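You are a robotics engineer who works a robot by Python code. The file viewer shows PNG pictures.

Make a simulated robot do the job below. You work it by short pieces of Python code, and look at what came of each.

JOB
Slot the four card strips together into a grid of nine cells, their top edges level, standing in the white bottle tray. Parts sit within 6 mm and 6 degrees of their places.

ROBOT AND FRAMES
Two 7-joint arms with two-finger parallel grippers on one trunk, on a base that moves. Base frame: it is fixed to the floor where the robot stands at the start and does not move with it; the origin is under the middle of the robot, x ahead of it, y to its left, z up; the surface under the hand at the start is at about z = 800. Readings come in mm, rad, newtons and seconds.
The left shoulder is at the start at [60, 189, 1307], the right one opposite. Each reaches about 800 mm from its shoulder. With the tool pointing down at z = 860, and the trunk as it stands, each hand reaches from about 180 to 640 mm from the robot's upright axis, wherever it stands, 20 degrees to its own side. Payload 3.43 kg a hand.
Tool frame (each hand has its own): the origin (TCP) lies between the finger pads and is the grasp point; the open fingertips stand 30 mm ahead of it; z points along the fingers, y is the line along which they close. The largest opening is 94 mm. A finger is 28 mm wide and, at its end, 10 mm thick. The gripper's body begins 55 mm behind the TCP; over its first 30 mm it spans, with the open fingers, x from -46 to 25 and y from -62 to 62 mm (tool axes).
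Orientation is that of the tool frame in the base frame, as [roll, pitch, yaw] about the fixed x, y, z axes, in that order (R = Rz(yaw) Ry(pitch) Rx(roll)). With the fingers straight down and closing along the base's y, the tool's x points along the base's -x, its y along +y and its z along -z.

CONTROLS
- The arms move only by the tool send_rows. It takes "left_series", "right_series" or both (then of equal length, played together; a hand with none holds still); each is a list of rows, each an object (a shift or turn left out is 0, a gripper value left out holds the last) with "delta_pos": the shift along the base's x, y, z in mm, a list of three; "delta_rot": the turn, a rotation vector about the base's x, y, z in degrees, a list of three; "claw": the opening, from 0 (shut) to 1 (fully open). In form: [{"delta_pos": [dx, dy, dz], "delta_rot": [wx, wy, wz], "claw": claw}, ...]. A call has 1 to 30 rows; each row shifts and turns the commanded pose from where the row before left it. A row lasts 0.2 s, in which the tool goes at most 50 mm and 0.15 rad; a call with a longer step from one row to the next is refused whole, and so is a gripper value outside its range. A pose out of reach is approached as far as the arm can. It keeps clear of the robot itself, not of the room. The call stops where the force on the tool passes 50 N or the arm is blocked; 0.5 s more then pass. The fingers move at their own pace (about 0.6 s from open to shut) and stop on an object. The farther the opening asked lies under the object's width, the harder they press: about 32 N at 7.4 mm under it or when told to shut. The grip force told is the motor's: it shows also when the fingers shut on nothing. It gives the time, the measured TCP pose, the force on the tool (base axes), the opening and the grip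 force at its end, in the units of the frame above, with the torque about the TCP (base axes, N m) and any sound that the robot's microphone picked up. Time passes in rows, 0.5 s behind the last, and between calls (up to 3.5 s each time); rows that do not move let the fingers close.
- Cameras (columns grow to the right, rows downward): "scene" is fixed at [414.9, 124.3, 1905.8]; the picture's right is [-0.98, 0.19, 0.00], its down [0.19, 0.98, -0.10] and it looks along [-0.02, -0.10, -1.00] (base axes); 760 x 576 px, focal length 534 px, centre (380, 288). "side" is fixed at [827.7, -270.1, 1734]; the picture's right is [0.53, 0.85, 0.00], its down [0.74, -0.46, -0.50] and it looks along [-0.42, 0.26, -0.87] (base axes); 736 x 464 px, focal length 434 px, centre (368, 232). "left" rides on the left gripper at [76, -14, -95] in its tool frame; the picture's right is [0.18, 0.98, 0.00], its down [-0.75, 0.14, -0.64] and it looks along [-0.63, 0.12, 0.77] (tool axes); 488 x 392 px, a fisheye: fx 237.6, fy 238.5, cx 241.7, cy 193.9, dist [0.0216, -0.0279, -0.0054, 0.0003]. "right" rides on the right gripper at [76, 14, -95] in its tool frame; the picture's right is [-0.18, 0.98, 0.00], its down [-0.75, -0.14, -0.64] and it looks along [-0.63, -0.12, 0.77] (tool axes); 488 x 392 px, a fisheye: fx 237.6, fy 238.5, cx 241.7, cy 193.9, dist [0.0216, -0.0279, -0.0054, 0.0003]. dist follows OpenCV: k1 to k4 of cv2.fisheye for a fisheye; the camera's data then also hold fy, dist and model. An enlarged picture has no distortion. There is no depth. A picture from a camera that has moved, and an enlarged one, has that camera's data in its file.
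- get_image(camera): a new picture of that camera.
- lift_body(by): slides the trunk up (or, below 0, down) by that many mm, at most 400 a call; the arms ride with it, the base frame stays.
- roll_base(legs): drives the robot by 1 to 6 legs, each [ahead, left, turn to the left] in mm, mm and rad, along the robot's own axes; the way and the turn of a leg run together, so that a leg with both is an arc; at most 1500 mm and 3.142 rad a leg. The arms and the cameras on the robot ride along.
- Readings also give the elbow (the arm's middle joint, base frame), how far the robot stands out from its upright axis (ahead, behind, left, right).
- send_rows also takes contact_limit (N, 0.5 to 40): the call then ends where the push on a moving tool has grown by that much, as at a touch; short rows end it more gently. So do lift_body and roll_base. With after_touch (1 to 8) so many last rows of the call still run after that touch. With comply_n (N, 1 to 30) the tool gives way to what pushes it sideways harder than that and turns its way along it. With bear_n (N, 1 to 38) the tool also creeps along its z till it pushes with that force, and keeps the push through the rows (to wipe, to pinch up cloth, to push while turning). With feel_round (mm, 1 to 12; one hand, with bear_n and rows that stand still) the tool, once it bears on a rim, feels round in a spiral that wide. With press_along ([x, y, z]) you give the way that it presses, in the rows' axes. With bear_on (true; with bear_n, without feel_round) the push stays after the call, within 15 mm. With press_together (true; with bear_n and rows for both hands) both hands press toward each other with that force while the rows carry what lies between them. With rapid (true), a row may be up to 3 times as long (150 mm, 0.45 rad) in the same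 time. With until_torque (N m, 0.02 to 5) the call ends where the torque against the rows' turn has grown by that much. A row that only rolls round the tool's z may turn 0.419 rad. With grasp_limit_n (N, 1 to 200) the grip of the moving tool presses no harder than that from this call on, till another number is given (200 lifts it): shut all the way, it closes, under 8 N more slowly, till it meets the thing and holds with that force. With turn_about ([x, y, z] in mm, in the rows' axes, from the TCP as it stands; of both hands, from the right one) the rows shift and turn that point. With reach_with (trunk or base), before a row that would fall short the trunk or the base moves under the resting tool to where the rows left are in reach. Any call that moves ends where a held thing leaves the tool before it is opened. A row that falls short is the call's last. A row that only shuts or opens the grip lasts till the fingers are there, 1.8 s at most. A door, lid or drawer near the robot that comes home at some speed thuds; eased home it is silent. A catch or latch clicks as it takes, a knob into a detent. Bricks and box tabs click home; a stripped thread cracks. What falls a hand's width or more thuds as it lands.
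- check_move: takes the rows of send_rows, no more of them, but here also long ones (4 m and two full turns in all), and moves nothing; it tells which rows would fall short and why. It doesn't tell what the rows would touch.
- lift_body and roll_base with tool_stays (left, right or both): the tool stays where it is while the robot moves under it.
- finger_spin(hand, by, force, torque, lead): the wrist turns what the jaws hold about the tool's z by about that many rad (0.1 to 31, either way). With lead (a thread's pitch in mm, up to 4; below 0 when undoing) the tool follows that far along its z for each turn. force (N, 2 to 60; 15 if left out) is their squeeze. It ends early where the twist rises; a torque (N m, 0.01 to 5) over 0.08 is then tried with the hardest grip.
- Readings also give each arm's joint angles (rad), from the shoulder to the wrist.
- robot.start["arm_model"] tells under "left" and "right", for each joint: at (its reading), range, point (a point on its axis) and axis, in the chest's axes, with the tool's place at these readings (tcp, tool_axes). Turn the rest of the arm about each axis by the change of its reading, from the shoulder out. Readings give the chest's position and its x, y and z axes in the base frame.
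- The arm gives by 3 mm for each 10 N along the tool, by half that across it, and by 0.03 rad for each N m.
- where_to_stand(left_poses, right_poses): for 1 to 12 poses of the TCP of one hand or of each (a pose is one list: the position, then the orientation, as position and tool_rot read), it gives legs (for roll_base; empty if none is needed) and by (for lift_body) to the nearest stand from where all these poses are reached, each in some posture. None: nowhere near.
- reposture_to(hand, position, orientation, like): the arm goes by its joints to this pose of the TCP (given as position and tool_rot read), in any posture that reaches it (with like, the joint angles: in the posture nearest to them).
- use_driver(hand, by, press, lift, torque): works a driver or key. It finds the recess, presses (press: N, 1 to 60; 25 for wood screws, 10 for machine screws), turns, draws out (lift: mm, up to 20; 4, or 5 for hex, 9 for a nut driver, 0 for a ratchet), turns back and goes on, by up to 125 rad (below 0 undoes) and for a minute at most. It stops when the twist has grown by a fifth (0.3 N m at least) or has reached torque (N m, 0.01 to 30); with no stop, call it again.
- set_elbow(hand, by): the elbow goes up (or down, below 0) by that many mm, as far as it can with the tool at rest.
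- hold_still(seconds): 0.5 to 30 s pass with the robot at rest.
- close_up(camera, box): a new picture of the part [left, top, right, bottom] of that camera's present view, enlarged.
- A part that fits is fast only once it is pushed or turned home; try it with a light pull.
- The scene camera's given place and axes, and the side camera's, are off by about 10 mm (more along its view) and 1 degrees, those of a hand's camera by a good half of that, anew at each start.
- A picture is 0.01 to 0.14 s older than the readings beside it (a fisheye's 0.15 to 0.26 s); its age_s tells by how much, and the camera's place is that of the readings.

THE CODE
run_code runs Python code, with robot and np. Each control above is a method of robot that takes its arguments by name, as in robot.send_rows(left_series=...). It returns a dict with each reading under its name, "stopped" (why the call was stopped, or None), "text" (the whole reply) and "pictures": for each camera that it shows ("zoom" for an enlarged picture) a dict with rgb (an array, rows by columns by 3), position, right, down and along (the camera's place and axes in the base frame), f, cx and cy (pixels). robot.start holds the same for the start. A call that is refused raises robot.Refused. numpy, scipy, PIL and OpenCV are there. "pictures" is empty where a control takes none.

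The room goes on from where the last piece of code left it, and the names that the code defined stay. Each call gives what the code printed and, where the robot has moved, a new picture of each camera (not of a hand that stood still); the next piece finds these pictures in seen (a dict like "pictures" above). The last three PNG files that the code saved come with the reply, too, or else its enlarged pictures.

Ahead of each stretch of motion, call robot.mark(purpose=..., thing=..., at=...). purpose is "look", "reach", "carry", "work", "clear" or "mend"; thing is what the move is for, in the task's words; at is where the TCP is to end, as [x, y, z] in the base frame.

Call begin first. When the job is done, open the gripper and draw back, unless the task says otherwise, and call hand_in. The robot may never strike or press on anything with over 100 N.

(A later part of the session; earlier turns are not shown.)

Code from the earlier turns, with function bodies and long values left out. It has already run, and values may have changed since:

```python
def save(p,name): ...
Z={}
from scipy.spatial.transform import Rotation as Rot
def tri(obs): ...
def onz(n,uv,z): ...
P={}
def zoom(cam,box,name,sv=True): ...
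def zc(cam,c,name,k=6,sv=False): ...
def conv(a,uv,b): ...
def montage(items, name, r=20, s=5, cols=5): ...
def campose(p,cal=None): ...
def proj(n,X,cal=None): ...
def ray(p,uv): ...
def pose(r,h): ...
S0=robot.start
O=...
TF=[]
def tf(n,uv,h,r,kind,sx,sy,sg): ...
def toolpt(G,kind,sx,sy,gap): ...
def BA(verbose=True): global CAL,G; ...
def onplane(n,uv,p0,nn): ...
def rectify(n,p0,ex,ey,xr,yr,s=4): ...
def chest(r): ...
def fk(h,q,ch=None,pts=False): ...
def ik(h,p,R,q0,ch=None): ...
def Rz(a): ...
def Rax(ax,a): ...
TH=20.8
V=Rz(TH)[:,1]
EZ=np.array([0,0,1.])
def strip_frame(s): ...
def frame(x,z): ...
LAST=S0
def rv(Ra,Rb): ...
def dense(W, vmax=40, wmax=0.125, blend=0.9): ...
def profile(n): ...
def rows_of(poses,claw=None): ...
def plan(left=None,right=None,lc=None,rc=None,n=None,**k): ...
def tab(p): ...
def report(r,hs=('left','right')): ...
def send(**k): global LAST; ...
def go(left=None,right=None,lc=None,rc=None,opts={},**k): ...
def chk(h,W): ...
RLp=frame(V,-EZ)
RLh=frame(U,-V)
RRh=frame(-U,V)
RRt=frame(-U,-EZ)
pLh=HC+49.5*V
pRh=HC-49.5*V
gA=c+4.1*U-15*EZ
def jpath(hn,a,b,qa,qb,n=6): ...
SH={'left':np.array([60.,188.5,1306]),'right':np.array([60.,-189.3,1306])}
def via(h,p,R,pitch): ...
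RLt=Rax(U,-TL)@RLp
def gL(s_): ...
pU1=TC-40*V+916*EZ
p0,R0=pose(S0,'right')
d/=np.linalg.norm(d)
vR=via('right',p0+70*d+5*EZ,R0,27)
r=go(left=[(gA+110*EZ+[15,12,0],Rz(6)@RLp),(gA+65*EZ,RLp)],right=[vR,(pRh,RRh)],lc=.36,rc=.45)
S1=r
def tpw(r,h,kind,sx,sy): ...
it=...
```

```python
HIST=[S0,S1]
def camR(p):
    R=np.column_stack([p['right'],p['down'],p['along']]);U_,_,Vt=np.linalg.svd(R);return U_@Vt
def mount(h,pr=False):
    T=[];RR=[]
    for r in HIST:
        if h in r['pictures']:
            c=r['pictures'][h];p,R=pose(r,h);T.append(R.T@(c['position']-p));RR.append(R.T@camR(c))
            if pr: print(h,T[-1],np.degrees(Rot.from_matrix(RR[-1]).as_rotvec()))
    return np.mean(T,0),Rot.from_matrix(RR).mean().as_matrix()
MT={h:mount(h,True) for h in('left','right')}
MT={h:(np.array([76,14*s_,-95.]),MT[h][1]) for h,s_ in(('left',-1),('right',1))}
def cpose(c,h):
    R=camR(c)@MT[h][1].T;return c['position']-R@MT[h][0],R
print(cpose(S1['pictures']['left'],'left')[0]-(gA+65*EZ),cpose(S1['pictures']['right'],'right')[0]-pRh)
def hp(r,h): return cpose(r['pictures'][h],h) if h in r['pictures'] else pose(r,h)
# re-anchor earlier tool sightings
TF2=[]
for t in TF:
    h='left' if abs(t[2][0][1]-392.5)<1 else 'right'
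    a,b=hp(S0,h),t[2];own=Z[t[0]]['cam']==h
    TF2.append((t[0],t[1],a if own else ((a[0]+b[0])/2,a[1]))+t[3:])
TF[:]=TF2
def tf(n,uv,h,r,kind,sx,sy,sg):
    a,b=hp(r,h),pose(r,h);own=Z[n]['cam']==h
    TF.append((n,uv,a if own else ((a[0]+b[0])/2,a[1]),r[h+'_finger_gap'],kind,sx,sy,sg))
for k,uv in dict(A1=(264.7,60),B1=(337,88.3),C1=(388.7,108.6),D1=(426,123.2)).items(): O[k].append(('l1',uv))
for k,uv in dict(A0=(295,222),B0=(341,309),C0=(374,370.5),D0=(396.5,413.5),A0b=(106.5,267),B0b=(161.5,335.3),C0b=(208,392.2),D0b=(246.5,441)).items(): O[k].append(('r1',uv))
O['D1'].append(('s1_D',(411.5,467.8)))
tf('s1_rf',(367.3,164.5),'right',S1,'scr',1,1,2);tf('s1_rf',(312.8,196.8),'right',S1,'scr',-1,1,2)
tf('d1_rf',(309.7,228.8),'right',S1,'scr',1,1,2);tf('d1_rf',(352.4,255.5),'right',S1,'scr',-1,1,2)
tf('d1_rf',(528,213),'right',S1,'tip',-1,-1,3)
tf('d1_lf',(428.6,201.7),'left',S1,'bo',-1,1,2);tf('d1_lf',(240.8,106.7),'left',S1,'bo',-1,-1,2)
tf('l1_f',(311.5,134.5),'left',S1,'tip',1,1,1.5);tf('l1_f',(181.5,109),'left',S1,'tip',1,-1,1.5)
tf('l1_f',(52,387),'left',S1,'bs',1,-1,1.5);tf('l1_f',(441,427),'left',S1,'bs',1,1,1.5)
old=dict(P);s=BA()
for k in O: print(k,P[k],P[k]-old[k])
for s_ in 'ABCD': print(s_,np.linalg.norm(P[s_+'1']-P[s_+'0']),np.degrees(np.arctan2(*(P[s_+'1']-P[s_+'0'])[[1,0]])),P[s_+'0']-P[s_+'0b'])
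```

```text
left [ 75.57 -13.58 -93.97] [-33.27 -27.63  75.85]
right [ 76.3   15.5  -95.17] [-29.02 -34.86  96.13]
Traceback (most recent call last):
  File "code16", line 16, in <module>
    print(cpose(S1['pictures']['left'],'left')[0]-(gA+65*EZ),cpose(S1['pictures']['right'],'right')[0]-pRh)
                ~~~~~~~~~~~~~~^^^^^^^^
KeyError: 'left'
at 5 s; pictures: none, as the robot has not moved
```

```python
def snap():
    global LAST
    LAST=dict(LAST);LAST['pictures']={}
    for h in('left','right'):
        g=robot.get_image(camera=h);LAST['pictures'][h]=g['pictures'][h]
    HIST.append(LAST);return LAST
HIST=[S0];S1=snap()
MT={h:mount(h,True) for h in('left','right')}
MT={h:(np.array([76,14*s_,-95.]),MT[h][1]) for h,s_ in(('left',-1),('right',1))}
print(cpose(S1['pictures']['left'],'left')[0]-(gA+65*EZ),cpose(S1['pictures']['right'],'right')[0]-pRh)
def hp(r,h): return cpose(r['pictures'][h],h) if h in r['pictures'] else pose(r,h)
TF2=[]
for t in TF:
    h='left' if abs(t[2][0][1]-392.5)<1 else 'right'
    a,b=hp(S0,h),t[2];own=Z[t[0]]['cam']==h
    TF2.append((t[0],t[1],a if own else ((a[0]+b[0])/2,a[1]))+t[3:])
TF[:]=TF2
def tf(n,uv,h,r,kind,sx,sy,sg):
    a,b=hp(r,h),pose(r,h);own=Z[n]['cam']==h
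    TF.append((n,uv,a if own else ((a[0]+b[0])/2,a[1]),r[h+'_finger_gap'],kind,sx,sy,sg))
for k,uv in dict(A1=(264.7,60),B1=(337,88.3),C1=(388.7,108.6),D1=(426,123.2)).items(): O[k].append(('l1',uv))
for k,uv in dict(A0=(295,222),B0=(341,309),C0=(374,370.5),D0=(396.5,413.5),A0b=(106.5,267),B0b=(161.5,335.3),C0b=(208,392.2),D0b=(246.5,441)).items(): O[k].append(('r1',uv))
O['D1'].append(('s1_D',(411.5,467.8)))
tf('s1_rf',(367.3,164.5),'right',S1,'scr',1,1,2);tf('s1_rf',(312.8,196.8),'right',S1,'scr',-1,1,2)
tf('d1_rf',(309.7,228.8),'right',S1,'scr',1,1,2);tf('d1_rf',(352.4,255.5),'right',S1,'scr',-1,1,2)
tf('d1_rf',(528,213),'right',S1,'tip',-1,-1,3)
tf('d1_lf',(428.6,201.7),'left',S1,'bo',-1,1,2);tf('d1_lf',(240.8,106.7),'left',S1,'bo',-1,-1,2)
tf('l1_f',(311.5,134.5),'left',S1,'tip',1,1,1.5);tf('l1_f',(181.5,109),'left',S1,'tip',1,-1,1.5)
tf('l1_f',(52,387),'left',S1,'bs',1,-1,1.5);tf('l1_f',(441,427),'left',S1,'bs',1,1,1.5)
old=dict(P);s=BA()
for k in O: print(k,P[k],P[k]-old[k])
for s_ in 'ABCD': print(s_,np.linalg.norm(P[s_+'1']-P[s_+'0']),np.degrees(np.arctan2(*(P[s_+'1']-P[s_+'0'])[[1,0]])),P[s_+'0']-P[s_+'0b'])
```

```text
left [ 75.57 -13.58 -93.97] [-33.27 -27.63  75.85]
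left [ 76.18 -14.53 -94.58] [-33.15 -27.59  75.84]
right [ 76.3   15.5  -95.17] [-29.02 -34.86  96.13]
right [ 76.18  14.03 -95.24] [-28.9  -35.04  96.11]
[-1.31 -0.59  1.05] [-1.23 -0.74  0.35]
scene [ 0.38  0.44 -0.51] [-10.14  -7.47  16.22]
side [ 0.02 -0.24 -0.01] [ 5.01 -1.5  10.19]
left [ 0.15  1.   -0.17] [3.6  4.66 6.82]
right [0.12 0.47 0.02] [-0.23  1.15 -1.67]
[  7.46  16.02 -48.52  13.37   0.85  30.16  23.98  21.24 -63.68  24.    38.94 -63.67] cost 37.80582520669598
  big A1b l_rack [ 2.34 -0.03]
  big tab scene0 [-0.04 -2.25]
  big scr s_rf [-3.34 -0.86]
  big tip l_f [0.68 2.55]
  big tip d_lf [-2.86  1.44]
  big tip d_rf [-3.46  0.84]
  big bo d1_lf [-0.97 -2.51]
A0 [361.41 196.43 939.62] [-0.34  1.43 -0.88]
A1 [278.97 416.38 939.48] [-0.19  1.83 -0.92]
B0 [416.11 217.06 939.52] [-0.39  1.28 -0.87]
B1 [333.85 437.   939.5 ] [-0.01  1.66 -0.87]
C0 [462.89 234.38 939.52] [-0.27  1.19 -0.79]
C1 [380.64 454.43 939.54] [ 0.07  1.61 -0.85]
D0 [501.43 249.14 939.59] [-0.29  1.13 -0.84]
D1 [419.12 469.   939.53] [ 0.46  1.73 -0.84]
A0b [365.38 198.41 809.41] [-0.65  1.55 -1.9 ]
B0b [412.27 216.22 809.46] [-0.52  1.44 -1.91]
C0b [458.99 234.28 809.46] [-0.38  1.51 -1.87]
D0b [505.89 251.53 809.43] [-0.35  1.47 -1.87]
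A1b [282.6  420.68 809.46] [-0.73  2.28 -1.89]
T1 [ 483.44 -354.38  887.54] [-1.25  0.88 -1.01]
T2 [ 397.39 -127.74  887.55] [-0.87  1.03 -1.01]
T3 [625.27 -41.68 887.61] [-0.69  0.78 -1.04]
T4 [ 711.17 -268.56  887.57] [-1.06  0.63 -1.03]
T2b [ 395.81 -127.36  797.49] [-1.07  1.04 -1.28]
T3b [625.68 -39.01 797.54] [-0.77  0.88 -1.28]
tab [ 448.51 -486.44  797.47] [-1.86  0.61 -1.27]
A 234.89170494973973 110.54703002315689 [ -3.97  -1.98 130.21]
B 234.82454763917156 110.5074711796636 [  3.84   0.84 130.07]
C 234.9232707437901 110.49442709606012 [  3.9    0.1  130.06]
D 234.7588330493574 110.52553173046624 [ -4.46  -2.39 130.16]
at 5 s; pictures: none, as the robot has not moved
```

```python
TC=np.mean([P['T%d'%i] for i in (1,2,3,4)],0);TC[2]=0
for a,b in ['12','23','34','41']: d=P['T'+b]-P['T'+a];print(np.linalg.norm(d),np.degrees(np.arctan2(d[1],d[0])))
RLr=Rz(-.3)@RLp
gA=gL('A')-15*EZ;print(gA)
robot.mark(purpose='reach',thing='first card strip',at=gA.tolist())
pl=plan(left=[(gA,RLr)],vmax=22,lc=.36)
pl['left_series']+=[{'claw':.36},{'claw':0}]
r=send(**pl);snap();print(hp(LAST,'left')[0]-gA,np.degrees(rv(RLr,hp(LAST,'left')[1])))
```

```text
242.42455247600145 110.79109459870308
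243.58650375630526 20.68993237695945
242.59802779999544 -69.26286838095642
243.35838010418618 -159.35097907634352
[323.81 307.78 924.55]
t 6.6 stopped: None {}
  left [325.1 307.8 924.5] tab [-34.63 554.31 924.5 ] F(uvz) [-0.33 -0.3  -0.4 ] M [-0.    0.02  0.01] gap 6.6 31.5 q [ 0.42  0.86  0.54  1.84  0.   -0.1  -1.64]
[ 0.17  0.47 -0.59] [-0.07  0.18 -0.22]
at 7 s; pictures: scene, left, side
```

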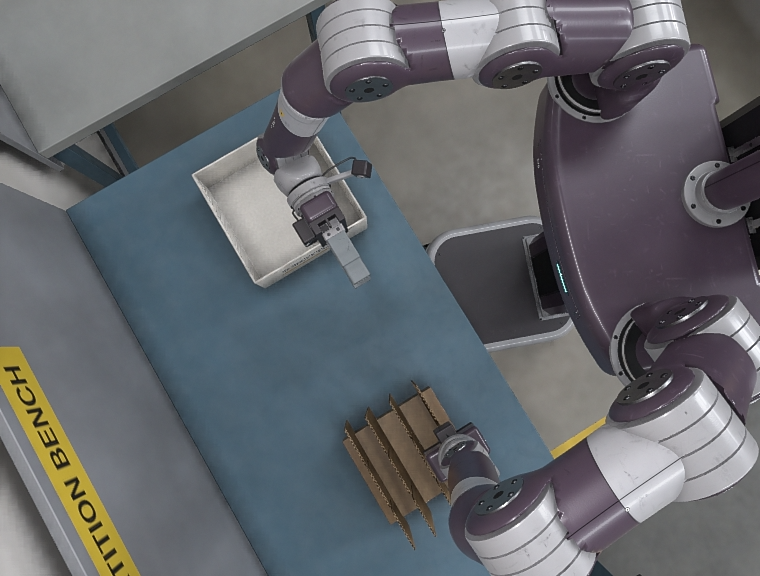

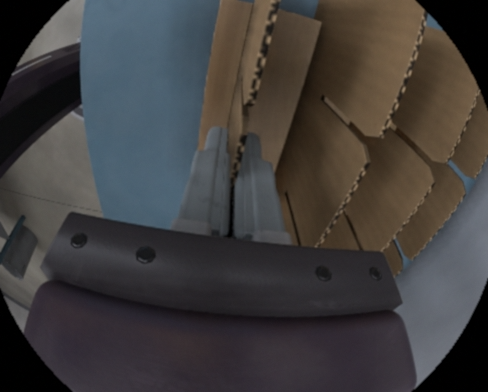

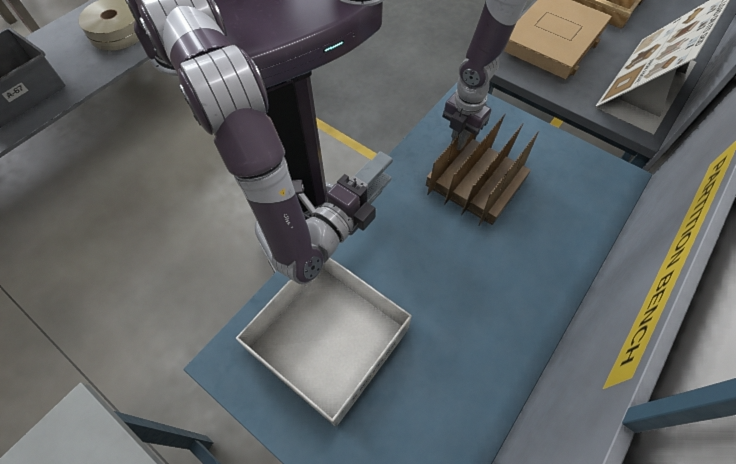

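```python
g=robot.get_image(camera='left');print(g['text'])
zoom('left',[170,100,310,250],'l2');zc('side',(455,150),'d2',sv=True);zoom('right',[100,60,220,160],'r2')
```

```text
taken
at 7 s; pictures: l2.png, d2.png, r2.png
```

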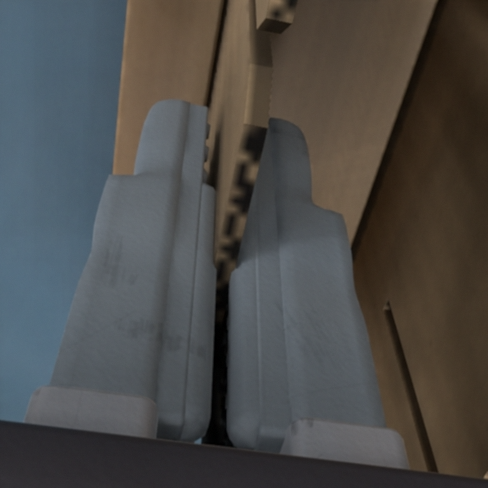

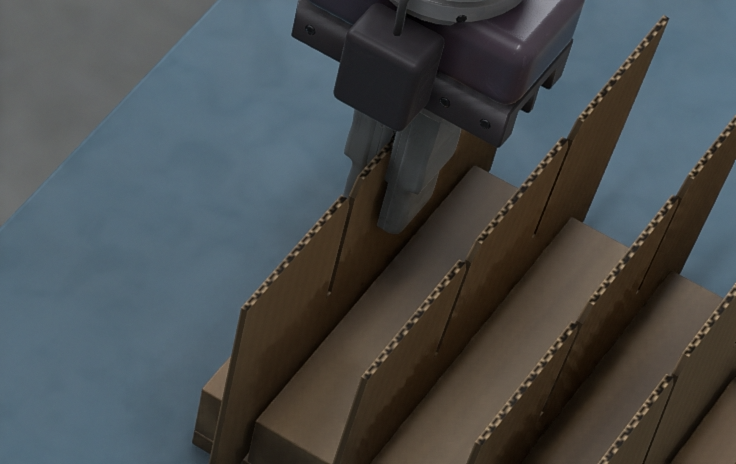

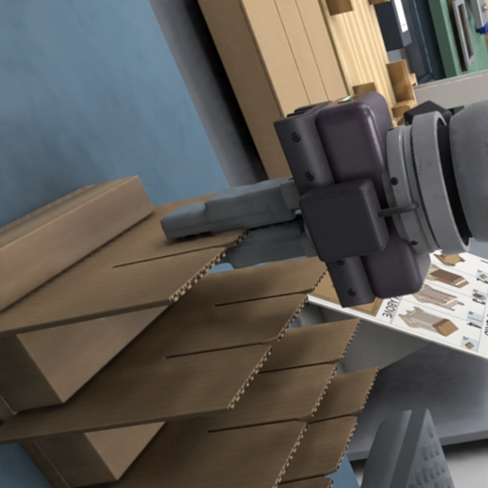

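```python
def cur(h):
    a,b=hp(LAST,h),pose(LAST,h)
    return (a[0]+b[0])/2,Rot.from_matrix([a[1],b[1]]).mean().as_matrix()
robot.mark(purpose='carry',thing='first card strip',at=pLh.tolist())
r=send(left_series=[{'claw':0}]+[{'delta_pos':[0,0,z]} for z in (6,14,22,30,32,24,12)]);snap()
zoom('left',[170,100,310,250],'l2')
```

```text
t 8.7 stopped: None {}
  left [ 322.7  307.7 1065.2] tab [ -36.91  555.07 1065.2 ] F(uvz) [ 0.33 -0.55 -1.  ] M [0.   0.01 0.01] gap 6.6 32.3 q [ 0.42  0.43  0.42  2.12 -0.    0.17 -1.64]
at 9 s; pictures: scene, left, side, l2.png
```

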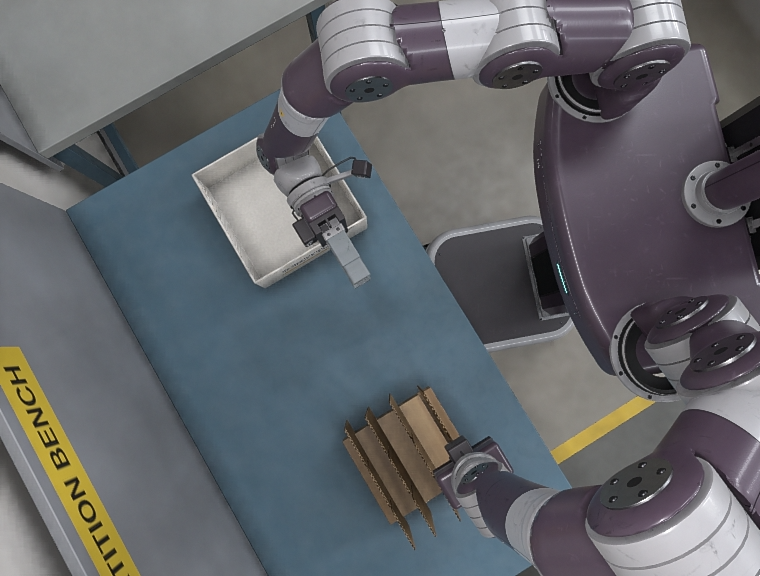

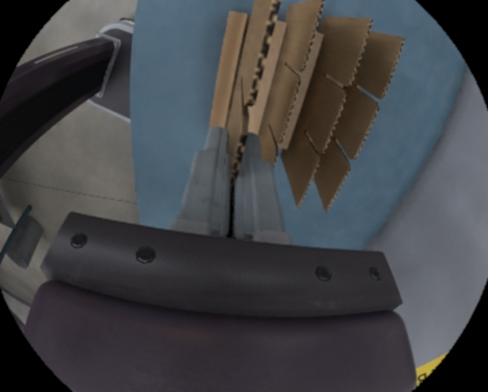

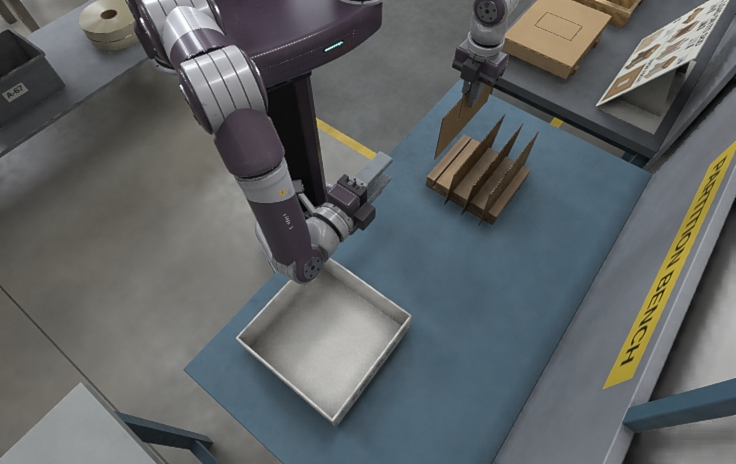

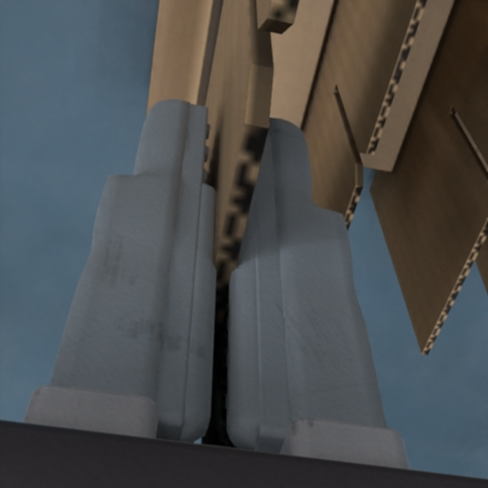

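```python
pR_,RR_=cur('right');pLh=pR_+100*V
vL=via('left',[400,305,1095],Rz(-20)@RLp,35)
W=[vL,(pLh+95*V,RLh),(pLh,RLh)]
def rollout(h,rows):
    p,R=pose(LAST,h);out=[(p,R)]
    for r in rows:
        p=p+np.array(r.get('delta_pos',[0,0,0]));R=Rot.from_rotvec(np.radians(r.get('delta_rot',[0,0,0]))).as_matrix()@R;out.append((p,R))
    return out
pl=plan(left=W)
cor=np.array([[-117.5,0,115],[0,0,115],[117.5,0,115]])
for p,R in rollout('left',pl['left_series']):
    w=p+cor@R.T;print(p,'minz',w[:,2].min().round(0),'mid in right',(w[1]-pR_)@RR_)
r=go(left=W);snap()
zoom('scene',[290,220,470,400],'s3');zoom('side',[310,90,480,220],'d3')
```

```text
[ 322.7  307.7 1065.2] minz 950.0 mid in right [  -4.04 -160.87  334.81]
[ 327.51  307.53 1067.05] minz 951.0 mid in right [ -12.88 -158.97  333.52]
[ 337.82  307.17 1071.03] minz 954.0 mid in right [ -31.84 -154.31  330.45]
[ 351.57  306.69 1076.33] minz 959.0 mid in right [ -57.   -146.89  325.7 ]
[ 365.31  306.21 1081.63] minz 964.0 mid in right [ -81.87 -138.13  320.18]
[ 379.06  305.73 1086.93] minz 970.0 mid in right [-106.26 -128.08  313.9 ]
[ 391.85  304.7  1091.99] minz 976.0 mid in right [-128.47 -117.29  306.06]
[ 397.68  299.66 1095.3 ] minz 985.0 mid in right [-138.93 -109.08  291.77]
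[ 396.3   290.46 1096.8 ] minz 996.0 mid in right [-136.88 -103.68  271.32]
[ 393.79  280.62 1098.02] minz 1007.0 mid in right [-131.66  -97.87  250.1 ]
[ 391.28  270.78 1099.24] minz 1019.0 mid in right [-125.06  -91.14  229.26]
[ 388.77  260.93 1100.46] minz 1025.0 mid in right [-117.07  -83.59  208.99]
[ 386.26  251.09 1101.68] minz 1030.0 mid in right [-107.74  -75.3   189.47]
[ 383.75  241.24 1102.9 ] minz 1036.0 mid in right [-97.12 -66.38 170.87]
[ 381.24  231.4  1104.12] minz 1044.0 mid in right [-85.29 -56.97 153.37]
[ 378.73  221.55 1105.34] minz 1053.0 mid in right [-72.33 -47.18 137.09]
[ 376.23  211.71 1106.56] minz 1064.0 mid in right [-58.36 -37.14 122.17]
[ 373.72  201.87 1107.78] minz 1076.0 mid in right [-43.51 -27.   108.71]
[ 371.21  192.02 1109.  ] minz 1088.0 mid in right [-27.91 -16.9   96.78]
[ 369.04  181.62 1110.19] minz 1101.0 mid in right [-12.05  -7.16  85.82]
[ 373.07  161.01 1110.93] minz 1109.0 mid in right [-2.03 -1.26 64.66]
[ 385.04  127.32 1111.09] minz 1111.0 mid in right [ 0.08  0.   28.9 ]
[ 395.67   99.34 1111.09] minz 1111.0 mid in right [-0.   -0.   -1.03]
[ 400.63   86.28 1111.09] minz 1111.0 mid in right [ -0.04  -0.   -15.  ]
t 14.8 stopped: None {}
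  left [ 401.9   87.6 1110.1] tab [ -41.03  321.19 1110.1 ] F(uvz) [ 0.12 -0.26 -0.8 ] M [ 0.02 -0.02  0.  ] gap 6.6 32.2 q [ 0.32  0.63  1.07  1.43 -1.53 -1.58 -1.57]
  err left [ 1.66  0.78 -0.99] [-0.33  0.11 -0.06] rows 23
at 15 s; pictures: scene, left, side, s3.png, d3.png
```

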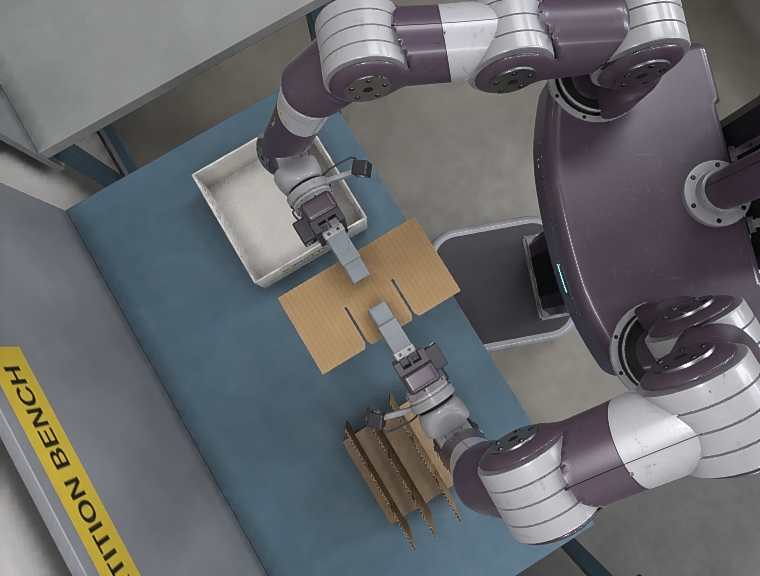

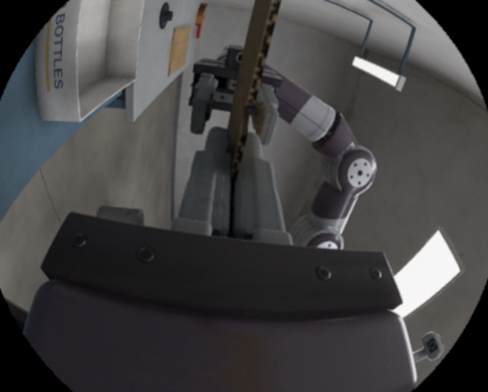

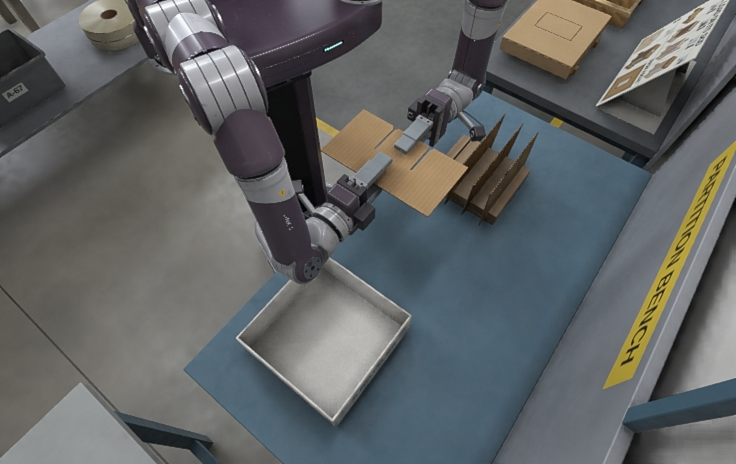

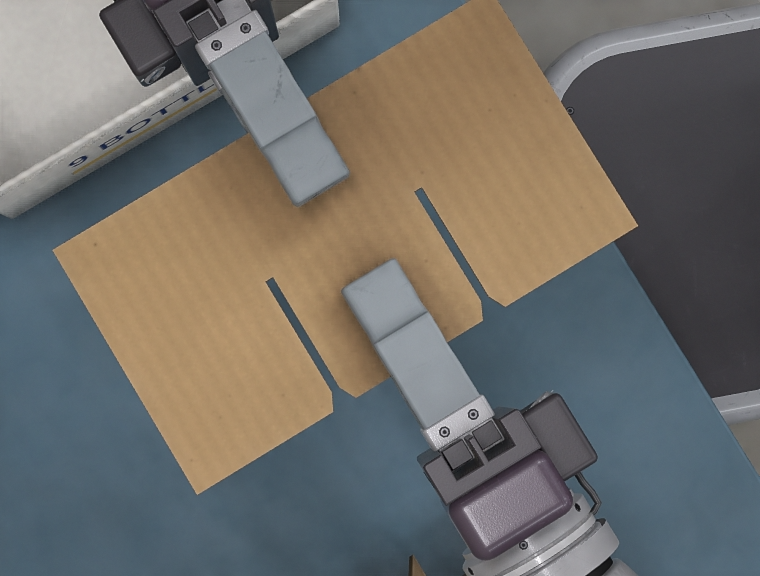

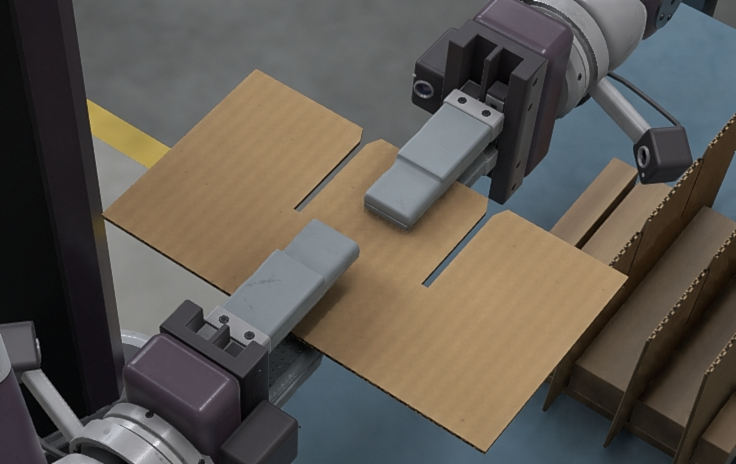

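```python
S3=LAST
for a,b in [((53,251),(485,450)),((198,494),(627,277)),((637,226),(257,69))]:
    x,e=tri([('s3',a),('d3',b)]);print((x-cur('right')[0])@cur('right')[1],(x-cur('left')[0])@cur('left')[1],e)
robot.mark(purpose='reach',thing='first card strip, plain edge',at=pR_.tolist())
r=send(right_series=[{'claw':0}]);report(r);snap()
```

```text
[-118.42   -0.87  -12.93] [116.61   1.05 113.22] [0.26 0.26]
[-117.68   -2.37  116.1 ] [116.31   0.46 -15.83] [0.11 0.11]
[116.51  -0.53 115.4 ] [-117.88    1.69  -15.9 ] [0.11 0.11]
t 15.3 stopped: None {}
  right [ 436.3   -7.  1110.6] tab [ -42.47  220.54 1110.6 ] F(uvz) [-0.1  -1.67 -0.7 ] M [-0.07  0.02  0.04] gap 6.4 31.9 q [ 0.02  1.42 -0.21  1.56 -1.94 -1.7   1.91]
t 15.3 stopped: None {}
  left [ 401.7   86.5 1109.6] tab [ -41.61  320.24 1109.6 ] F(uvz) [0.19 1.64 0.5 ] M [-0.07 -0.03  0.06] gap 6.6 32.1 q [ 0.32  0.63  1.08  1.43 -1.53 -1.58 -1.57]
  right [ 436.3   -7.  1110.6] tab [ -42.47  220.54 1110.6 ] F(uvz) [-0.1  -1.67 -0.7 ] M [-0.07  0.02  0.04] gap 6.4 31.9 q [ 0.02  1.42 -0.21  1.56 -1.94 -1.7   1.91]
at 15 s; pictures: scene, right, side
```

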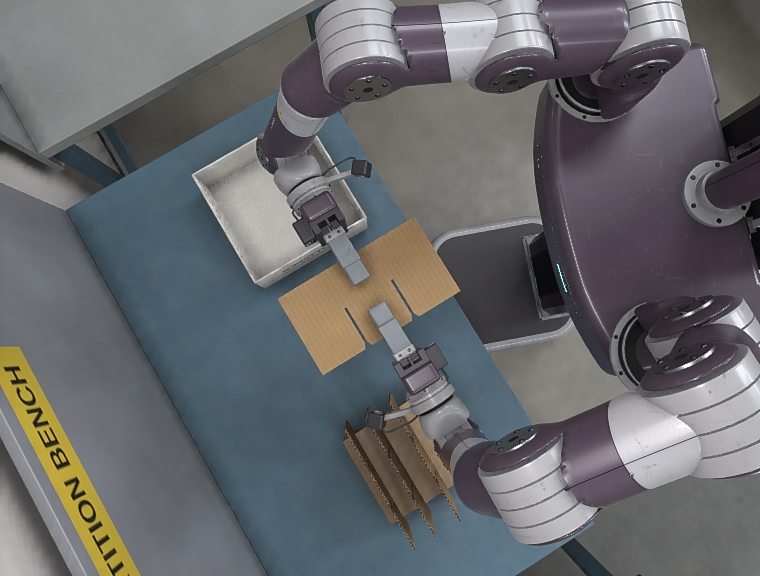

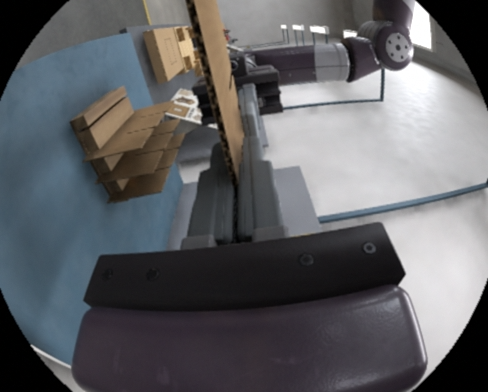

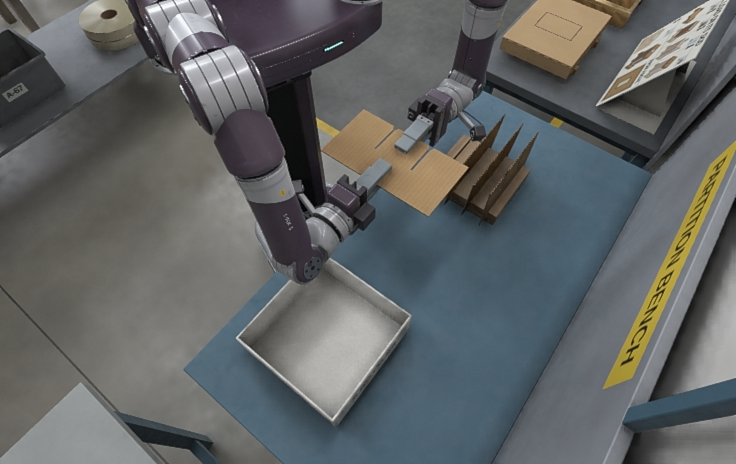

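```python
RLtr=Rz(-.3)@RLt
Vr=Rz(20.5)[:,1]
gD=gL('D')+85*Vr-15*EZ;gC=gL('C')+85*Vr-15*EZ;gB=gL('B')-15*EZ
p_,R_=pose(LAST,'left')
v2=via('left',[450,255,1090],Rz(-25)@RLp,33);v3=via('left',[440,345,1040],Rz(-8)@RLp,0)
W=[v2,v3,(gD+68*EZ,RLtr)]
chk('left',[(p_+65*V,R_)]+W+[(gD,RLtr),(gD+110*EZ,RLtr)])
robot.mark(purpose='clear',thing='first card strip',at=(p_+65*V).tolist())
send(left_series=[{'claw':.33}]+[{'delta_pos':(V*d).tolist()} for d in(12,28,25)])
robot.mark(purpose='reach',thing='second card strip',at=gD.tolist())
go(left=W,lc=.33);S4=snap()
zoom('scene',[265,205,475,385],'s4');zoom('side',[310,90,480,220],'d4');zoom('left',[150,0,330,250],'l4')
```

```text
left every row is in reach
t 16.9 stopped: None {}
  left [ 377.7  147.  1110.5] tab [ -42.56  385.32 1110.5 ] F(uvz) [ 0.51 -0.62  0.1 ] M [-0.03  0.    0.01] gap 31.1 0.0 q [ 0.55  0.64  1.07  1.42 -1.75 -1.58 -1.56]
Traceback (most recent call last):
  File "code23", line 12, in <module>
    go(left=W,lc=.33);S4=snap()
    ~~^^^^^^^^^^^^^^^
  File "code11", line 43, in go
    assert 'fall short' not in c['text'] or 'no row' in c['text'],c['text']
           ^^^^^^^^^^^^^^^^^^^^^^^^^^^^^^^^^^^^^^^^^^^^^^^^^^^^^^
AssertionError: left hand would fall short: row 17, 18, 19 (row 17: the arm can't take that pose from this posture; short by 9.0 mm and 0.052 rad; another posture of the arm reaches the last pose; with reach_with the robot looks for a place from which the rows are in reach)
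at 17 s; pictures: scene, left, side
```

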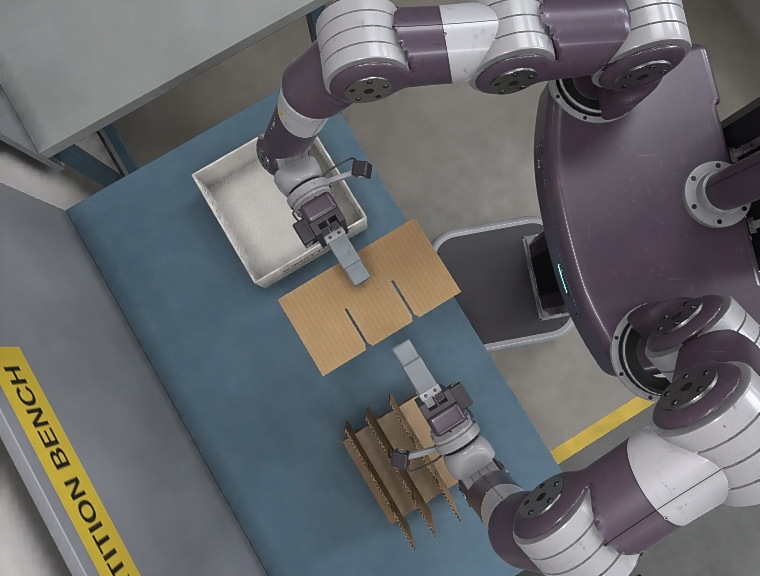

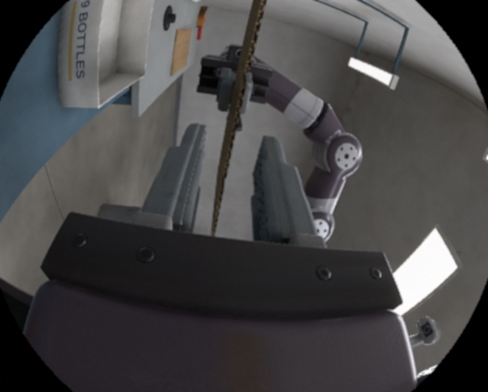

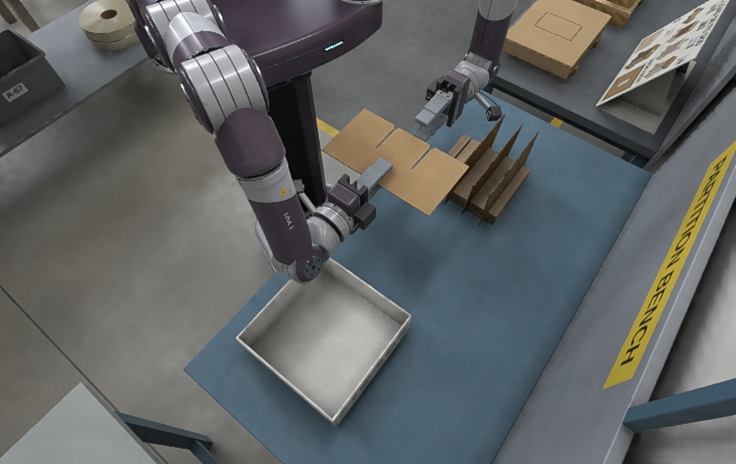

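```python
S4=snap()
zoom('scene',[265,205,475,385],'s4');zoom('side',[310,90,480,220],'d4');zoom('left',[150,0,330,250],'l4')
def ok(**k):
    pl=plan(**k)
    if len(next(iter(pl.values())))>30: return 'too long'
    return robot.check_move(**pl)['text'][:130]
qn=np.array(LAST['left_joint angles']);tgt=(gD+68*EZ,RLtr)
qe,e=ik('left',*tgt,np.array([.75,.9,.5,1.3,.55,.65,-2.45]));print(qe,e)
Wj=jpath('left',pose(LAST,'left'),tgt,qn,qe)
for p,R in Wj: print(p,R[:,2])
print(ok(left=Wj))
print('direct',ok(left=[(np.array([425,390,1040]),RLtr),tgt]))
for a,pa,b,pb in [([450,255,1090],33,[440,345,1040],-5),([470,280,1070],35,[450,350,1030],0),([450,300,1070],30,[440,370,1030],0),([480,300,1060],30,[460,370,1020],0)]:
    print(a,b,ok(left=[via('left',a,Rz(-25)@RLp,pa),via('left',b,Rz(-8)@RLp,pb),tgt]))
```

```text
[ 0.74  0.98  0.4   1.18  0.47  0.78 -2.32] 0.002806875041596558
[ 468.11  233.08 1044.64] [ 0.68 -0.64 -0.35]
[ 508.64  351.9  1001.99] [ 0.77 -0.2  -0.61]
[493.15 453.25 977.34] [ 0.6   0.16 -0.79]
[450.18 499.82 963.76] [ 0.31  0.24 -0.92]
[421.94 486.73 964.16] [ 0.11  0.04 -0.99]
[434.68 440.27 992.56] [ 0.12 -0.32 -0.94]
every row is in reach
direct every row is in reach
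[450, 255, 1090] [440, 345, 1040] left hand would fall short: row 17, 18, 19, 20 (row 17: the arm can't take that pose from this posture; short by 7.0 mm and 0.052 
[470, 280, 1070] [450, 350, 1030] every row is in reach
[450, 300, 1070] [440, 370, 1030] every row is in reach
[480, 300, 1060] [460, 370, 1020] every row is in reach
at 17 s; pictures: scene, side, s4.png, d4.png, l4.png
```

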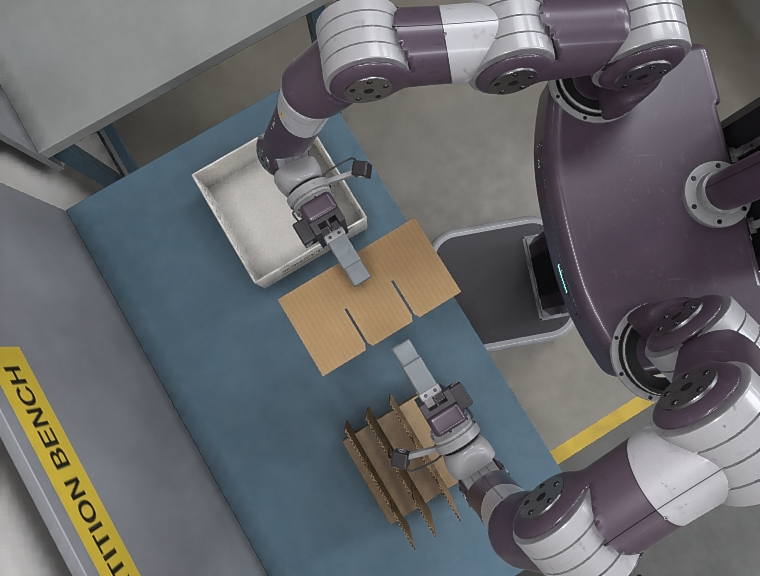

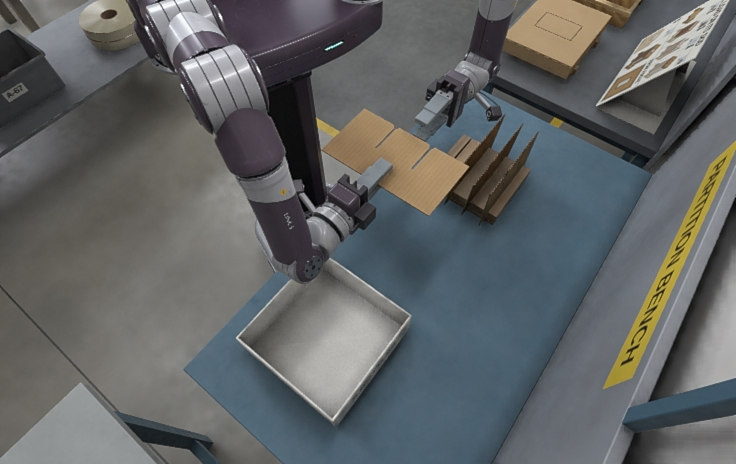

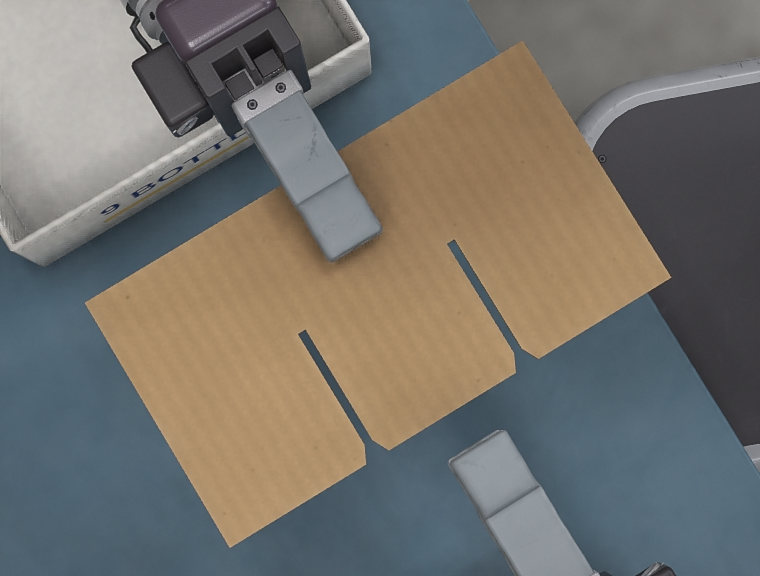

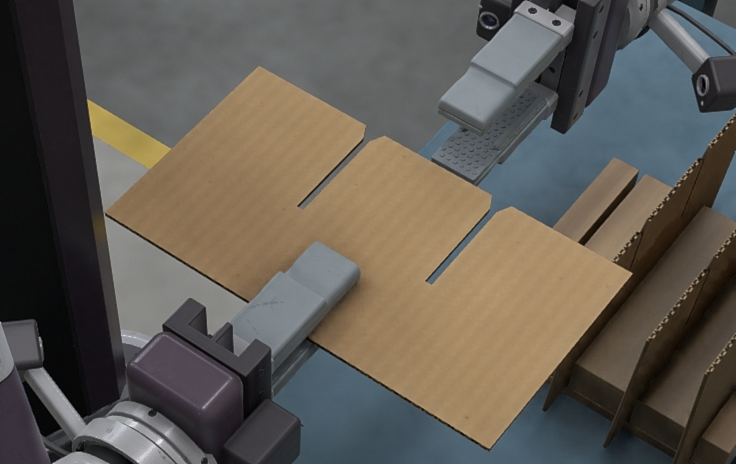

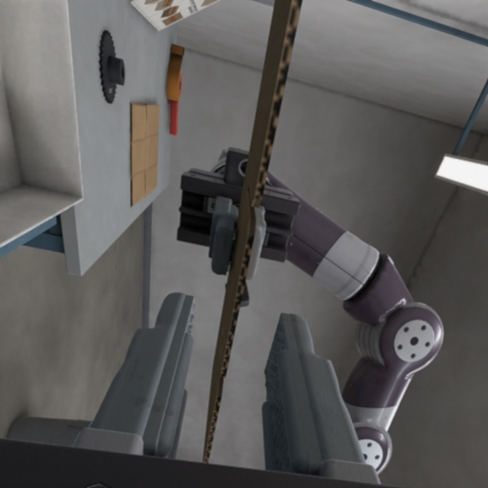

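```python
def inhand(sn,dn,cs,cd,scr):
    p,R=cur('right');out=[]
    for a,b in zip(cs,cd):
        x,e=tri([(sn,a),(dn,b)]);y=onplane(sn,a,p+1.8*R[:,1],R[:,1]);out.append((y-p)@R);print((x-p)@R,e[0].round(2),(y-p)@R)
    for uv in scr: print('screw',(onplane(sn,uv,p+(G[1]+LAST['right_finger_gap']/2)*R[:,1],R[:,1])-p)@R)
    return np.array(out)
c4=inhand('s4','d4',[(85,302),(522.5,41.5),(670.5,278),(230,547.5)],[(489,447),(106.5,213),(259,66),(631.5,273.5)],[(252.3,104.3),(280.5,87.5)])
for uv in [(297.5,334.5),(306.5,329),(447,243.5),(455.5,238.5),(366,464),(389,450),(516,372),(539,358.5),(364,445),(373,440)]:
    p,R=cur('right');print((onplane('s4',uv,p,R[:,1])-p)@R)
robot.mark(purpose='reach',thing='second card strip',at=gD.tolist())
go(left=[via('left',[450,300,1070],Rz(-25)@RLp,30),via('left',[440,370,1030],Rz(-8)@RLp,0),tgt],lc=.33);S5=snap()
zoom('left',[130,60,340,270],'l5');zc('side',(520,120),'d5',sv=True)
```

```text
[-118.5     0.49  -12.05] 0.02 [-118.37    1.8   -11.82]
[116.1   -0.82 -12.56] 0.24 [115.82   1.8  -12.26]
[116.78   0.02 116.64] 0.15 [116.32   1.8  116.71]
[-118.13   -0.7   117.56] 0.14 [-117.98    1.8   117.61]
screw [ -7.09  19.17 -47.6 ]
screw [  7.74  19.17 -47.68]
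[-43.09   0.    50.73]
[-38.29   0.    50.69]
[37.05  0.   50.18]
[41.59 -0.   50.22]
[-46.53   0.   117.23]
[-34.36  -0.   117.21]
[ 33.43  -0.   116.83]
[ 45.63   0.   117.  ]
[-42.9   -0.   109.42]
[-38.24   0.   109.59]
t 22.2 stopped: None {}
  left [437.1 441.3 990.4] tab [117.48 639.34 990.4 ] F(uvz) [-0.06  0.13 -1.1 ] M [-0.01  0.01  0.01] gap 31.1 0.1 q [ 0.74  1.24 -0.14  1.53  0.51  0.72 -2.37]
  err left [ 2.62  0.1  -2.16] [-0.22  0.14  0.14] rows 23
at 22 s; pictures: scene, left, side, l5.png, d5.png
```

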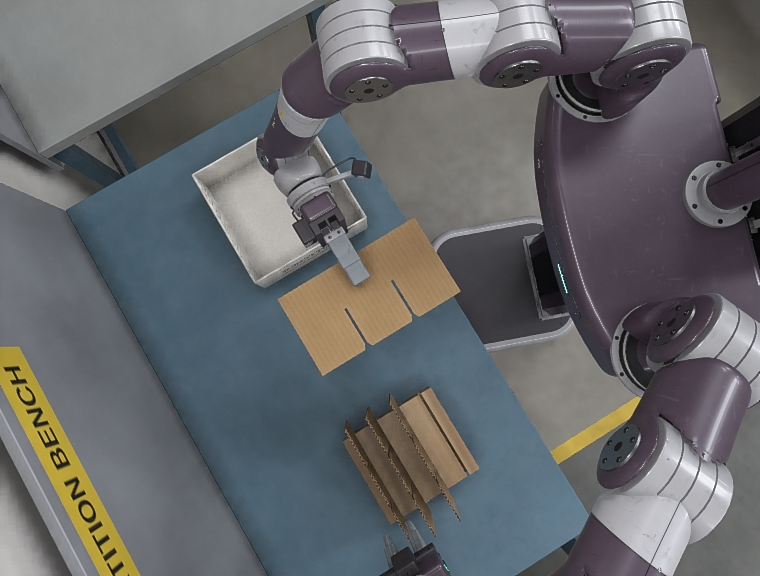

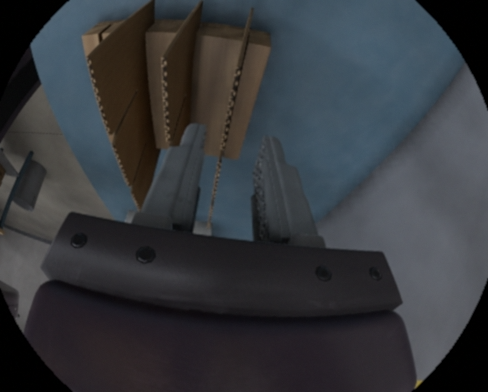

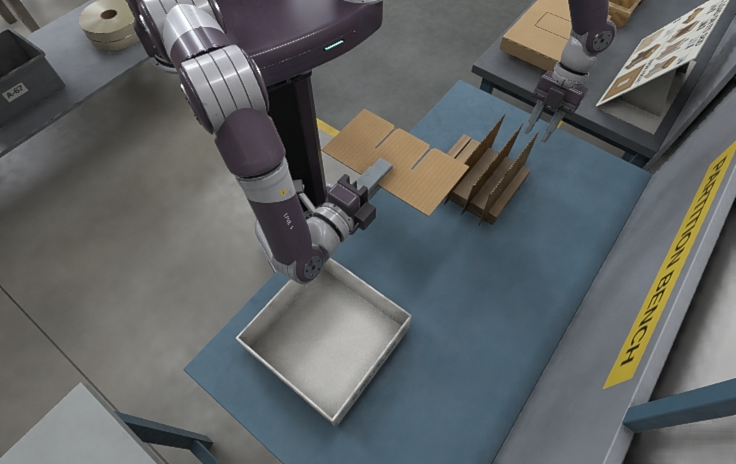

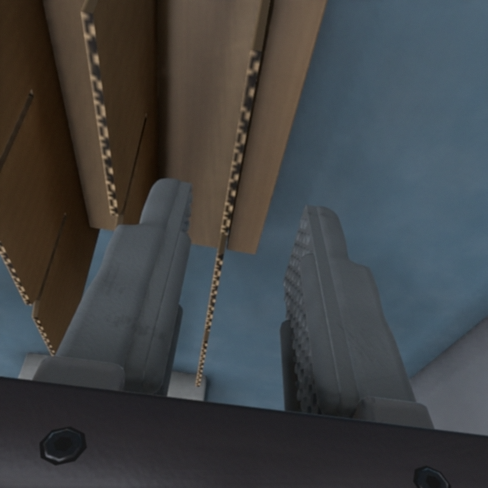

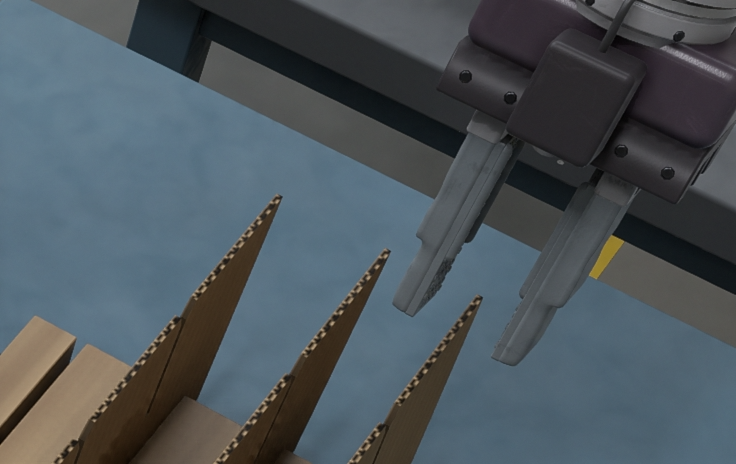

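```python
print(proj('l5',P['D1']),proj('l5',P['D0']),proj('l5',P['C1']))
def plan(left=None,right=None,lc=None,rc=None,n=None,**k):
    D={h:dense([cur(h)]+W,**k) for h,W in (('left',left),('right',right)) if W}
    tot=max(d[1] for d in D.values())
    n=n or int(np.ceil(tot+(1.8 if tot>2.2 else .8)))
    return {h+'_series':rows_of([d[0](s) for s in profile(n)],lc if h=='left' else rc) for h,d in D.items()}
assert np.linalg.norm(proj('l5',P['D1'])-(256,51))<10
pl=plan(left=[(gD,RLtr)],vmax=22,lc=.33)
pl['left_series']+=[{'claw':.33},{'claw':0}]
r=send(**pl);S6=snap();print(Rz(-TH)@(cur('left')[0]-gD),np.degrees(Rz(-TH)@rv(RLtr,cur('left')[1])))
gr6=cur('left')
zoom('left',[170,0,330,250],'l6');zoom('scene',[325,400,465,570],'s6')
```

```text
[257.    46.87] [194.38 388.47] [84.52  7.29]
t 24.3 stopped: None {}
  left [435.5 442.1 924.8] tab [116.26 640.66 924.8 ] F(uvz) [ 0.53 -0.31  0.9 ] M [-0.01 -0.04  0.03] gap 6.2 32.0 q [ 0.74  1.41 -0.11  1.38  0.53  0.68 -2.41]
[ 1.38  0.73 -0.34] [-0.12  0.24 -0.35]
at 24 s; pictures: scene, left, side, l6.png, s6.png
```

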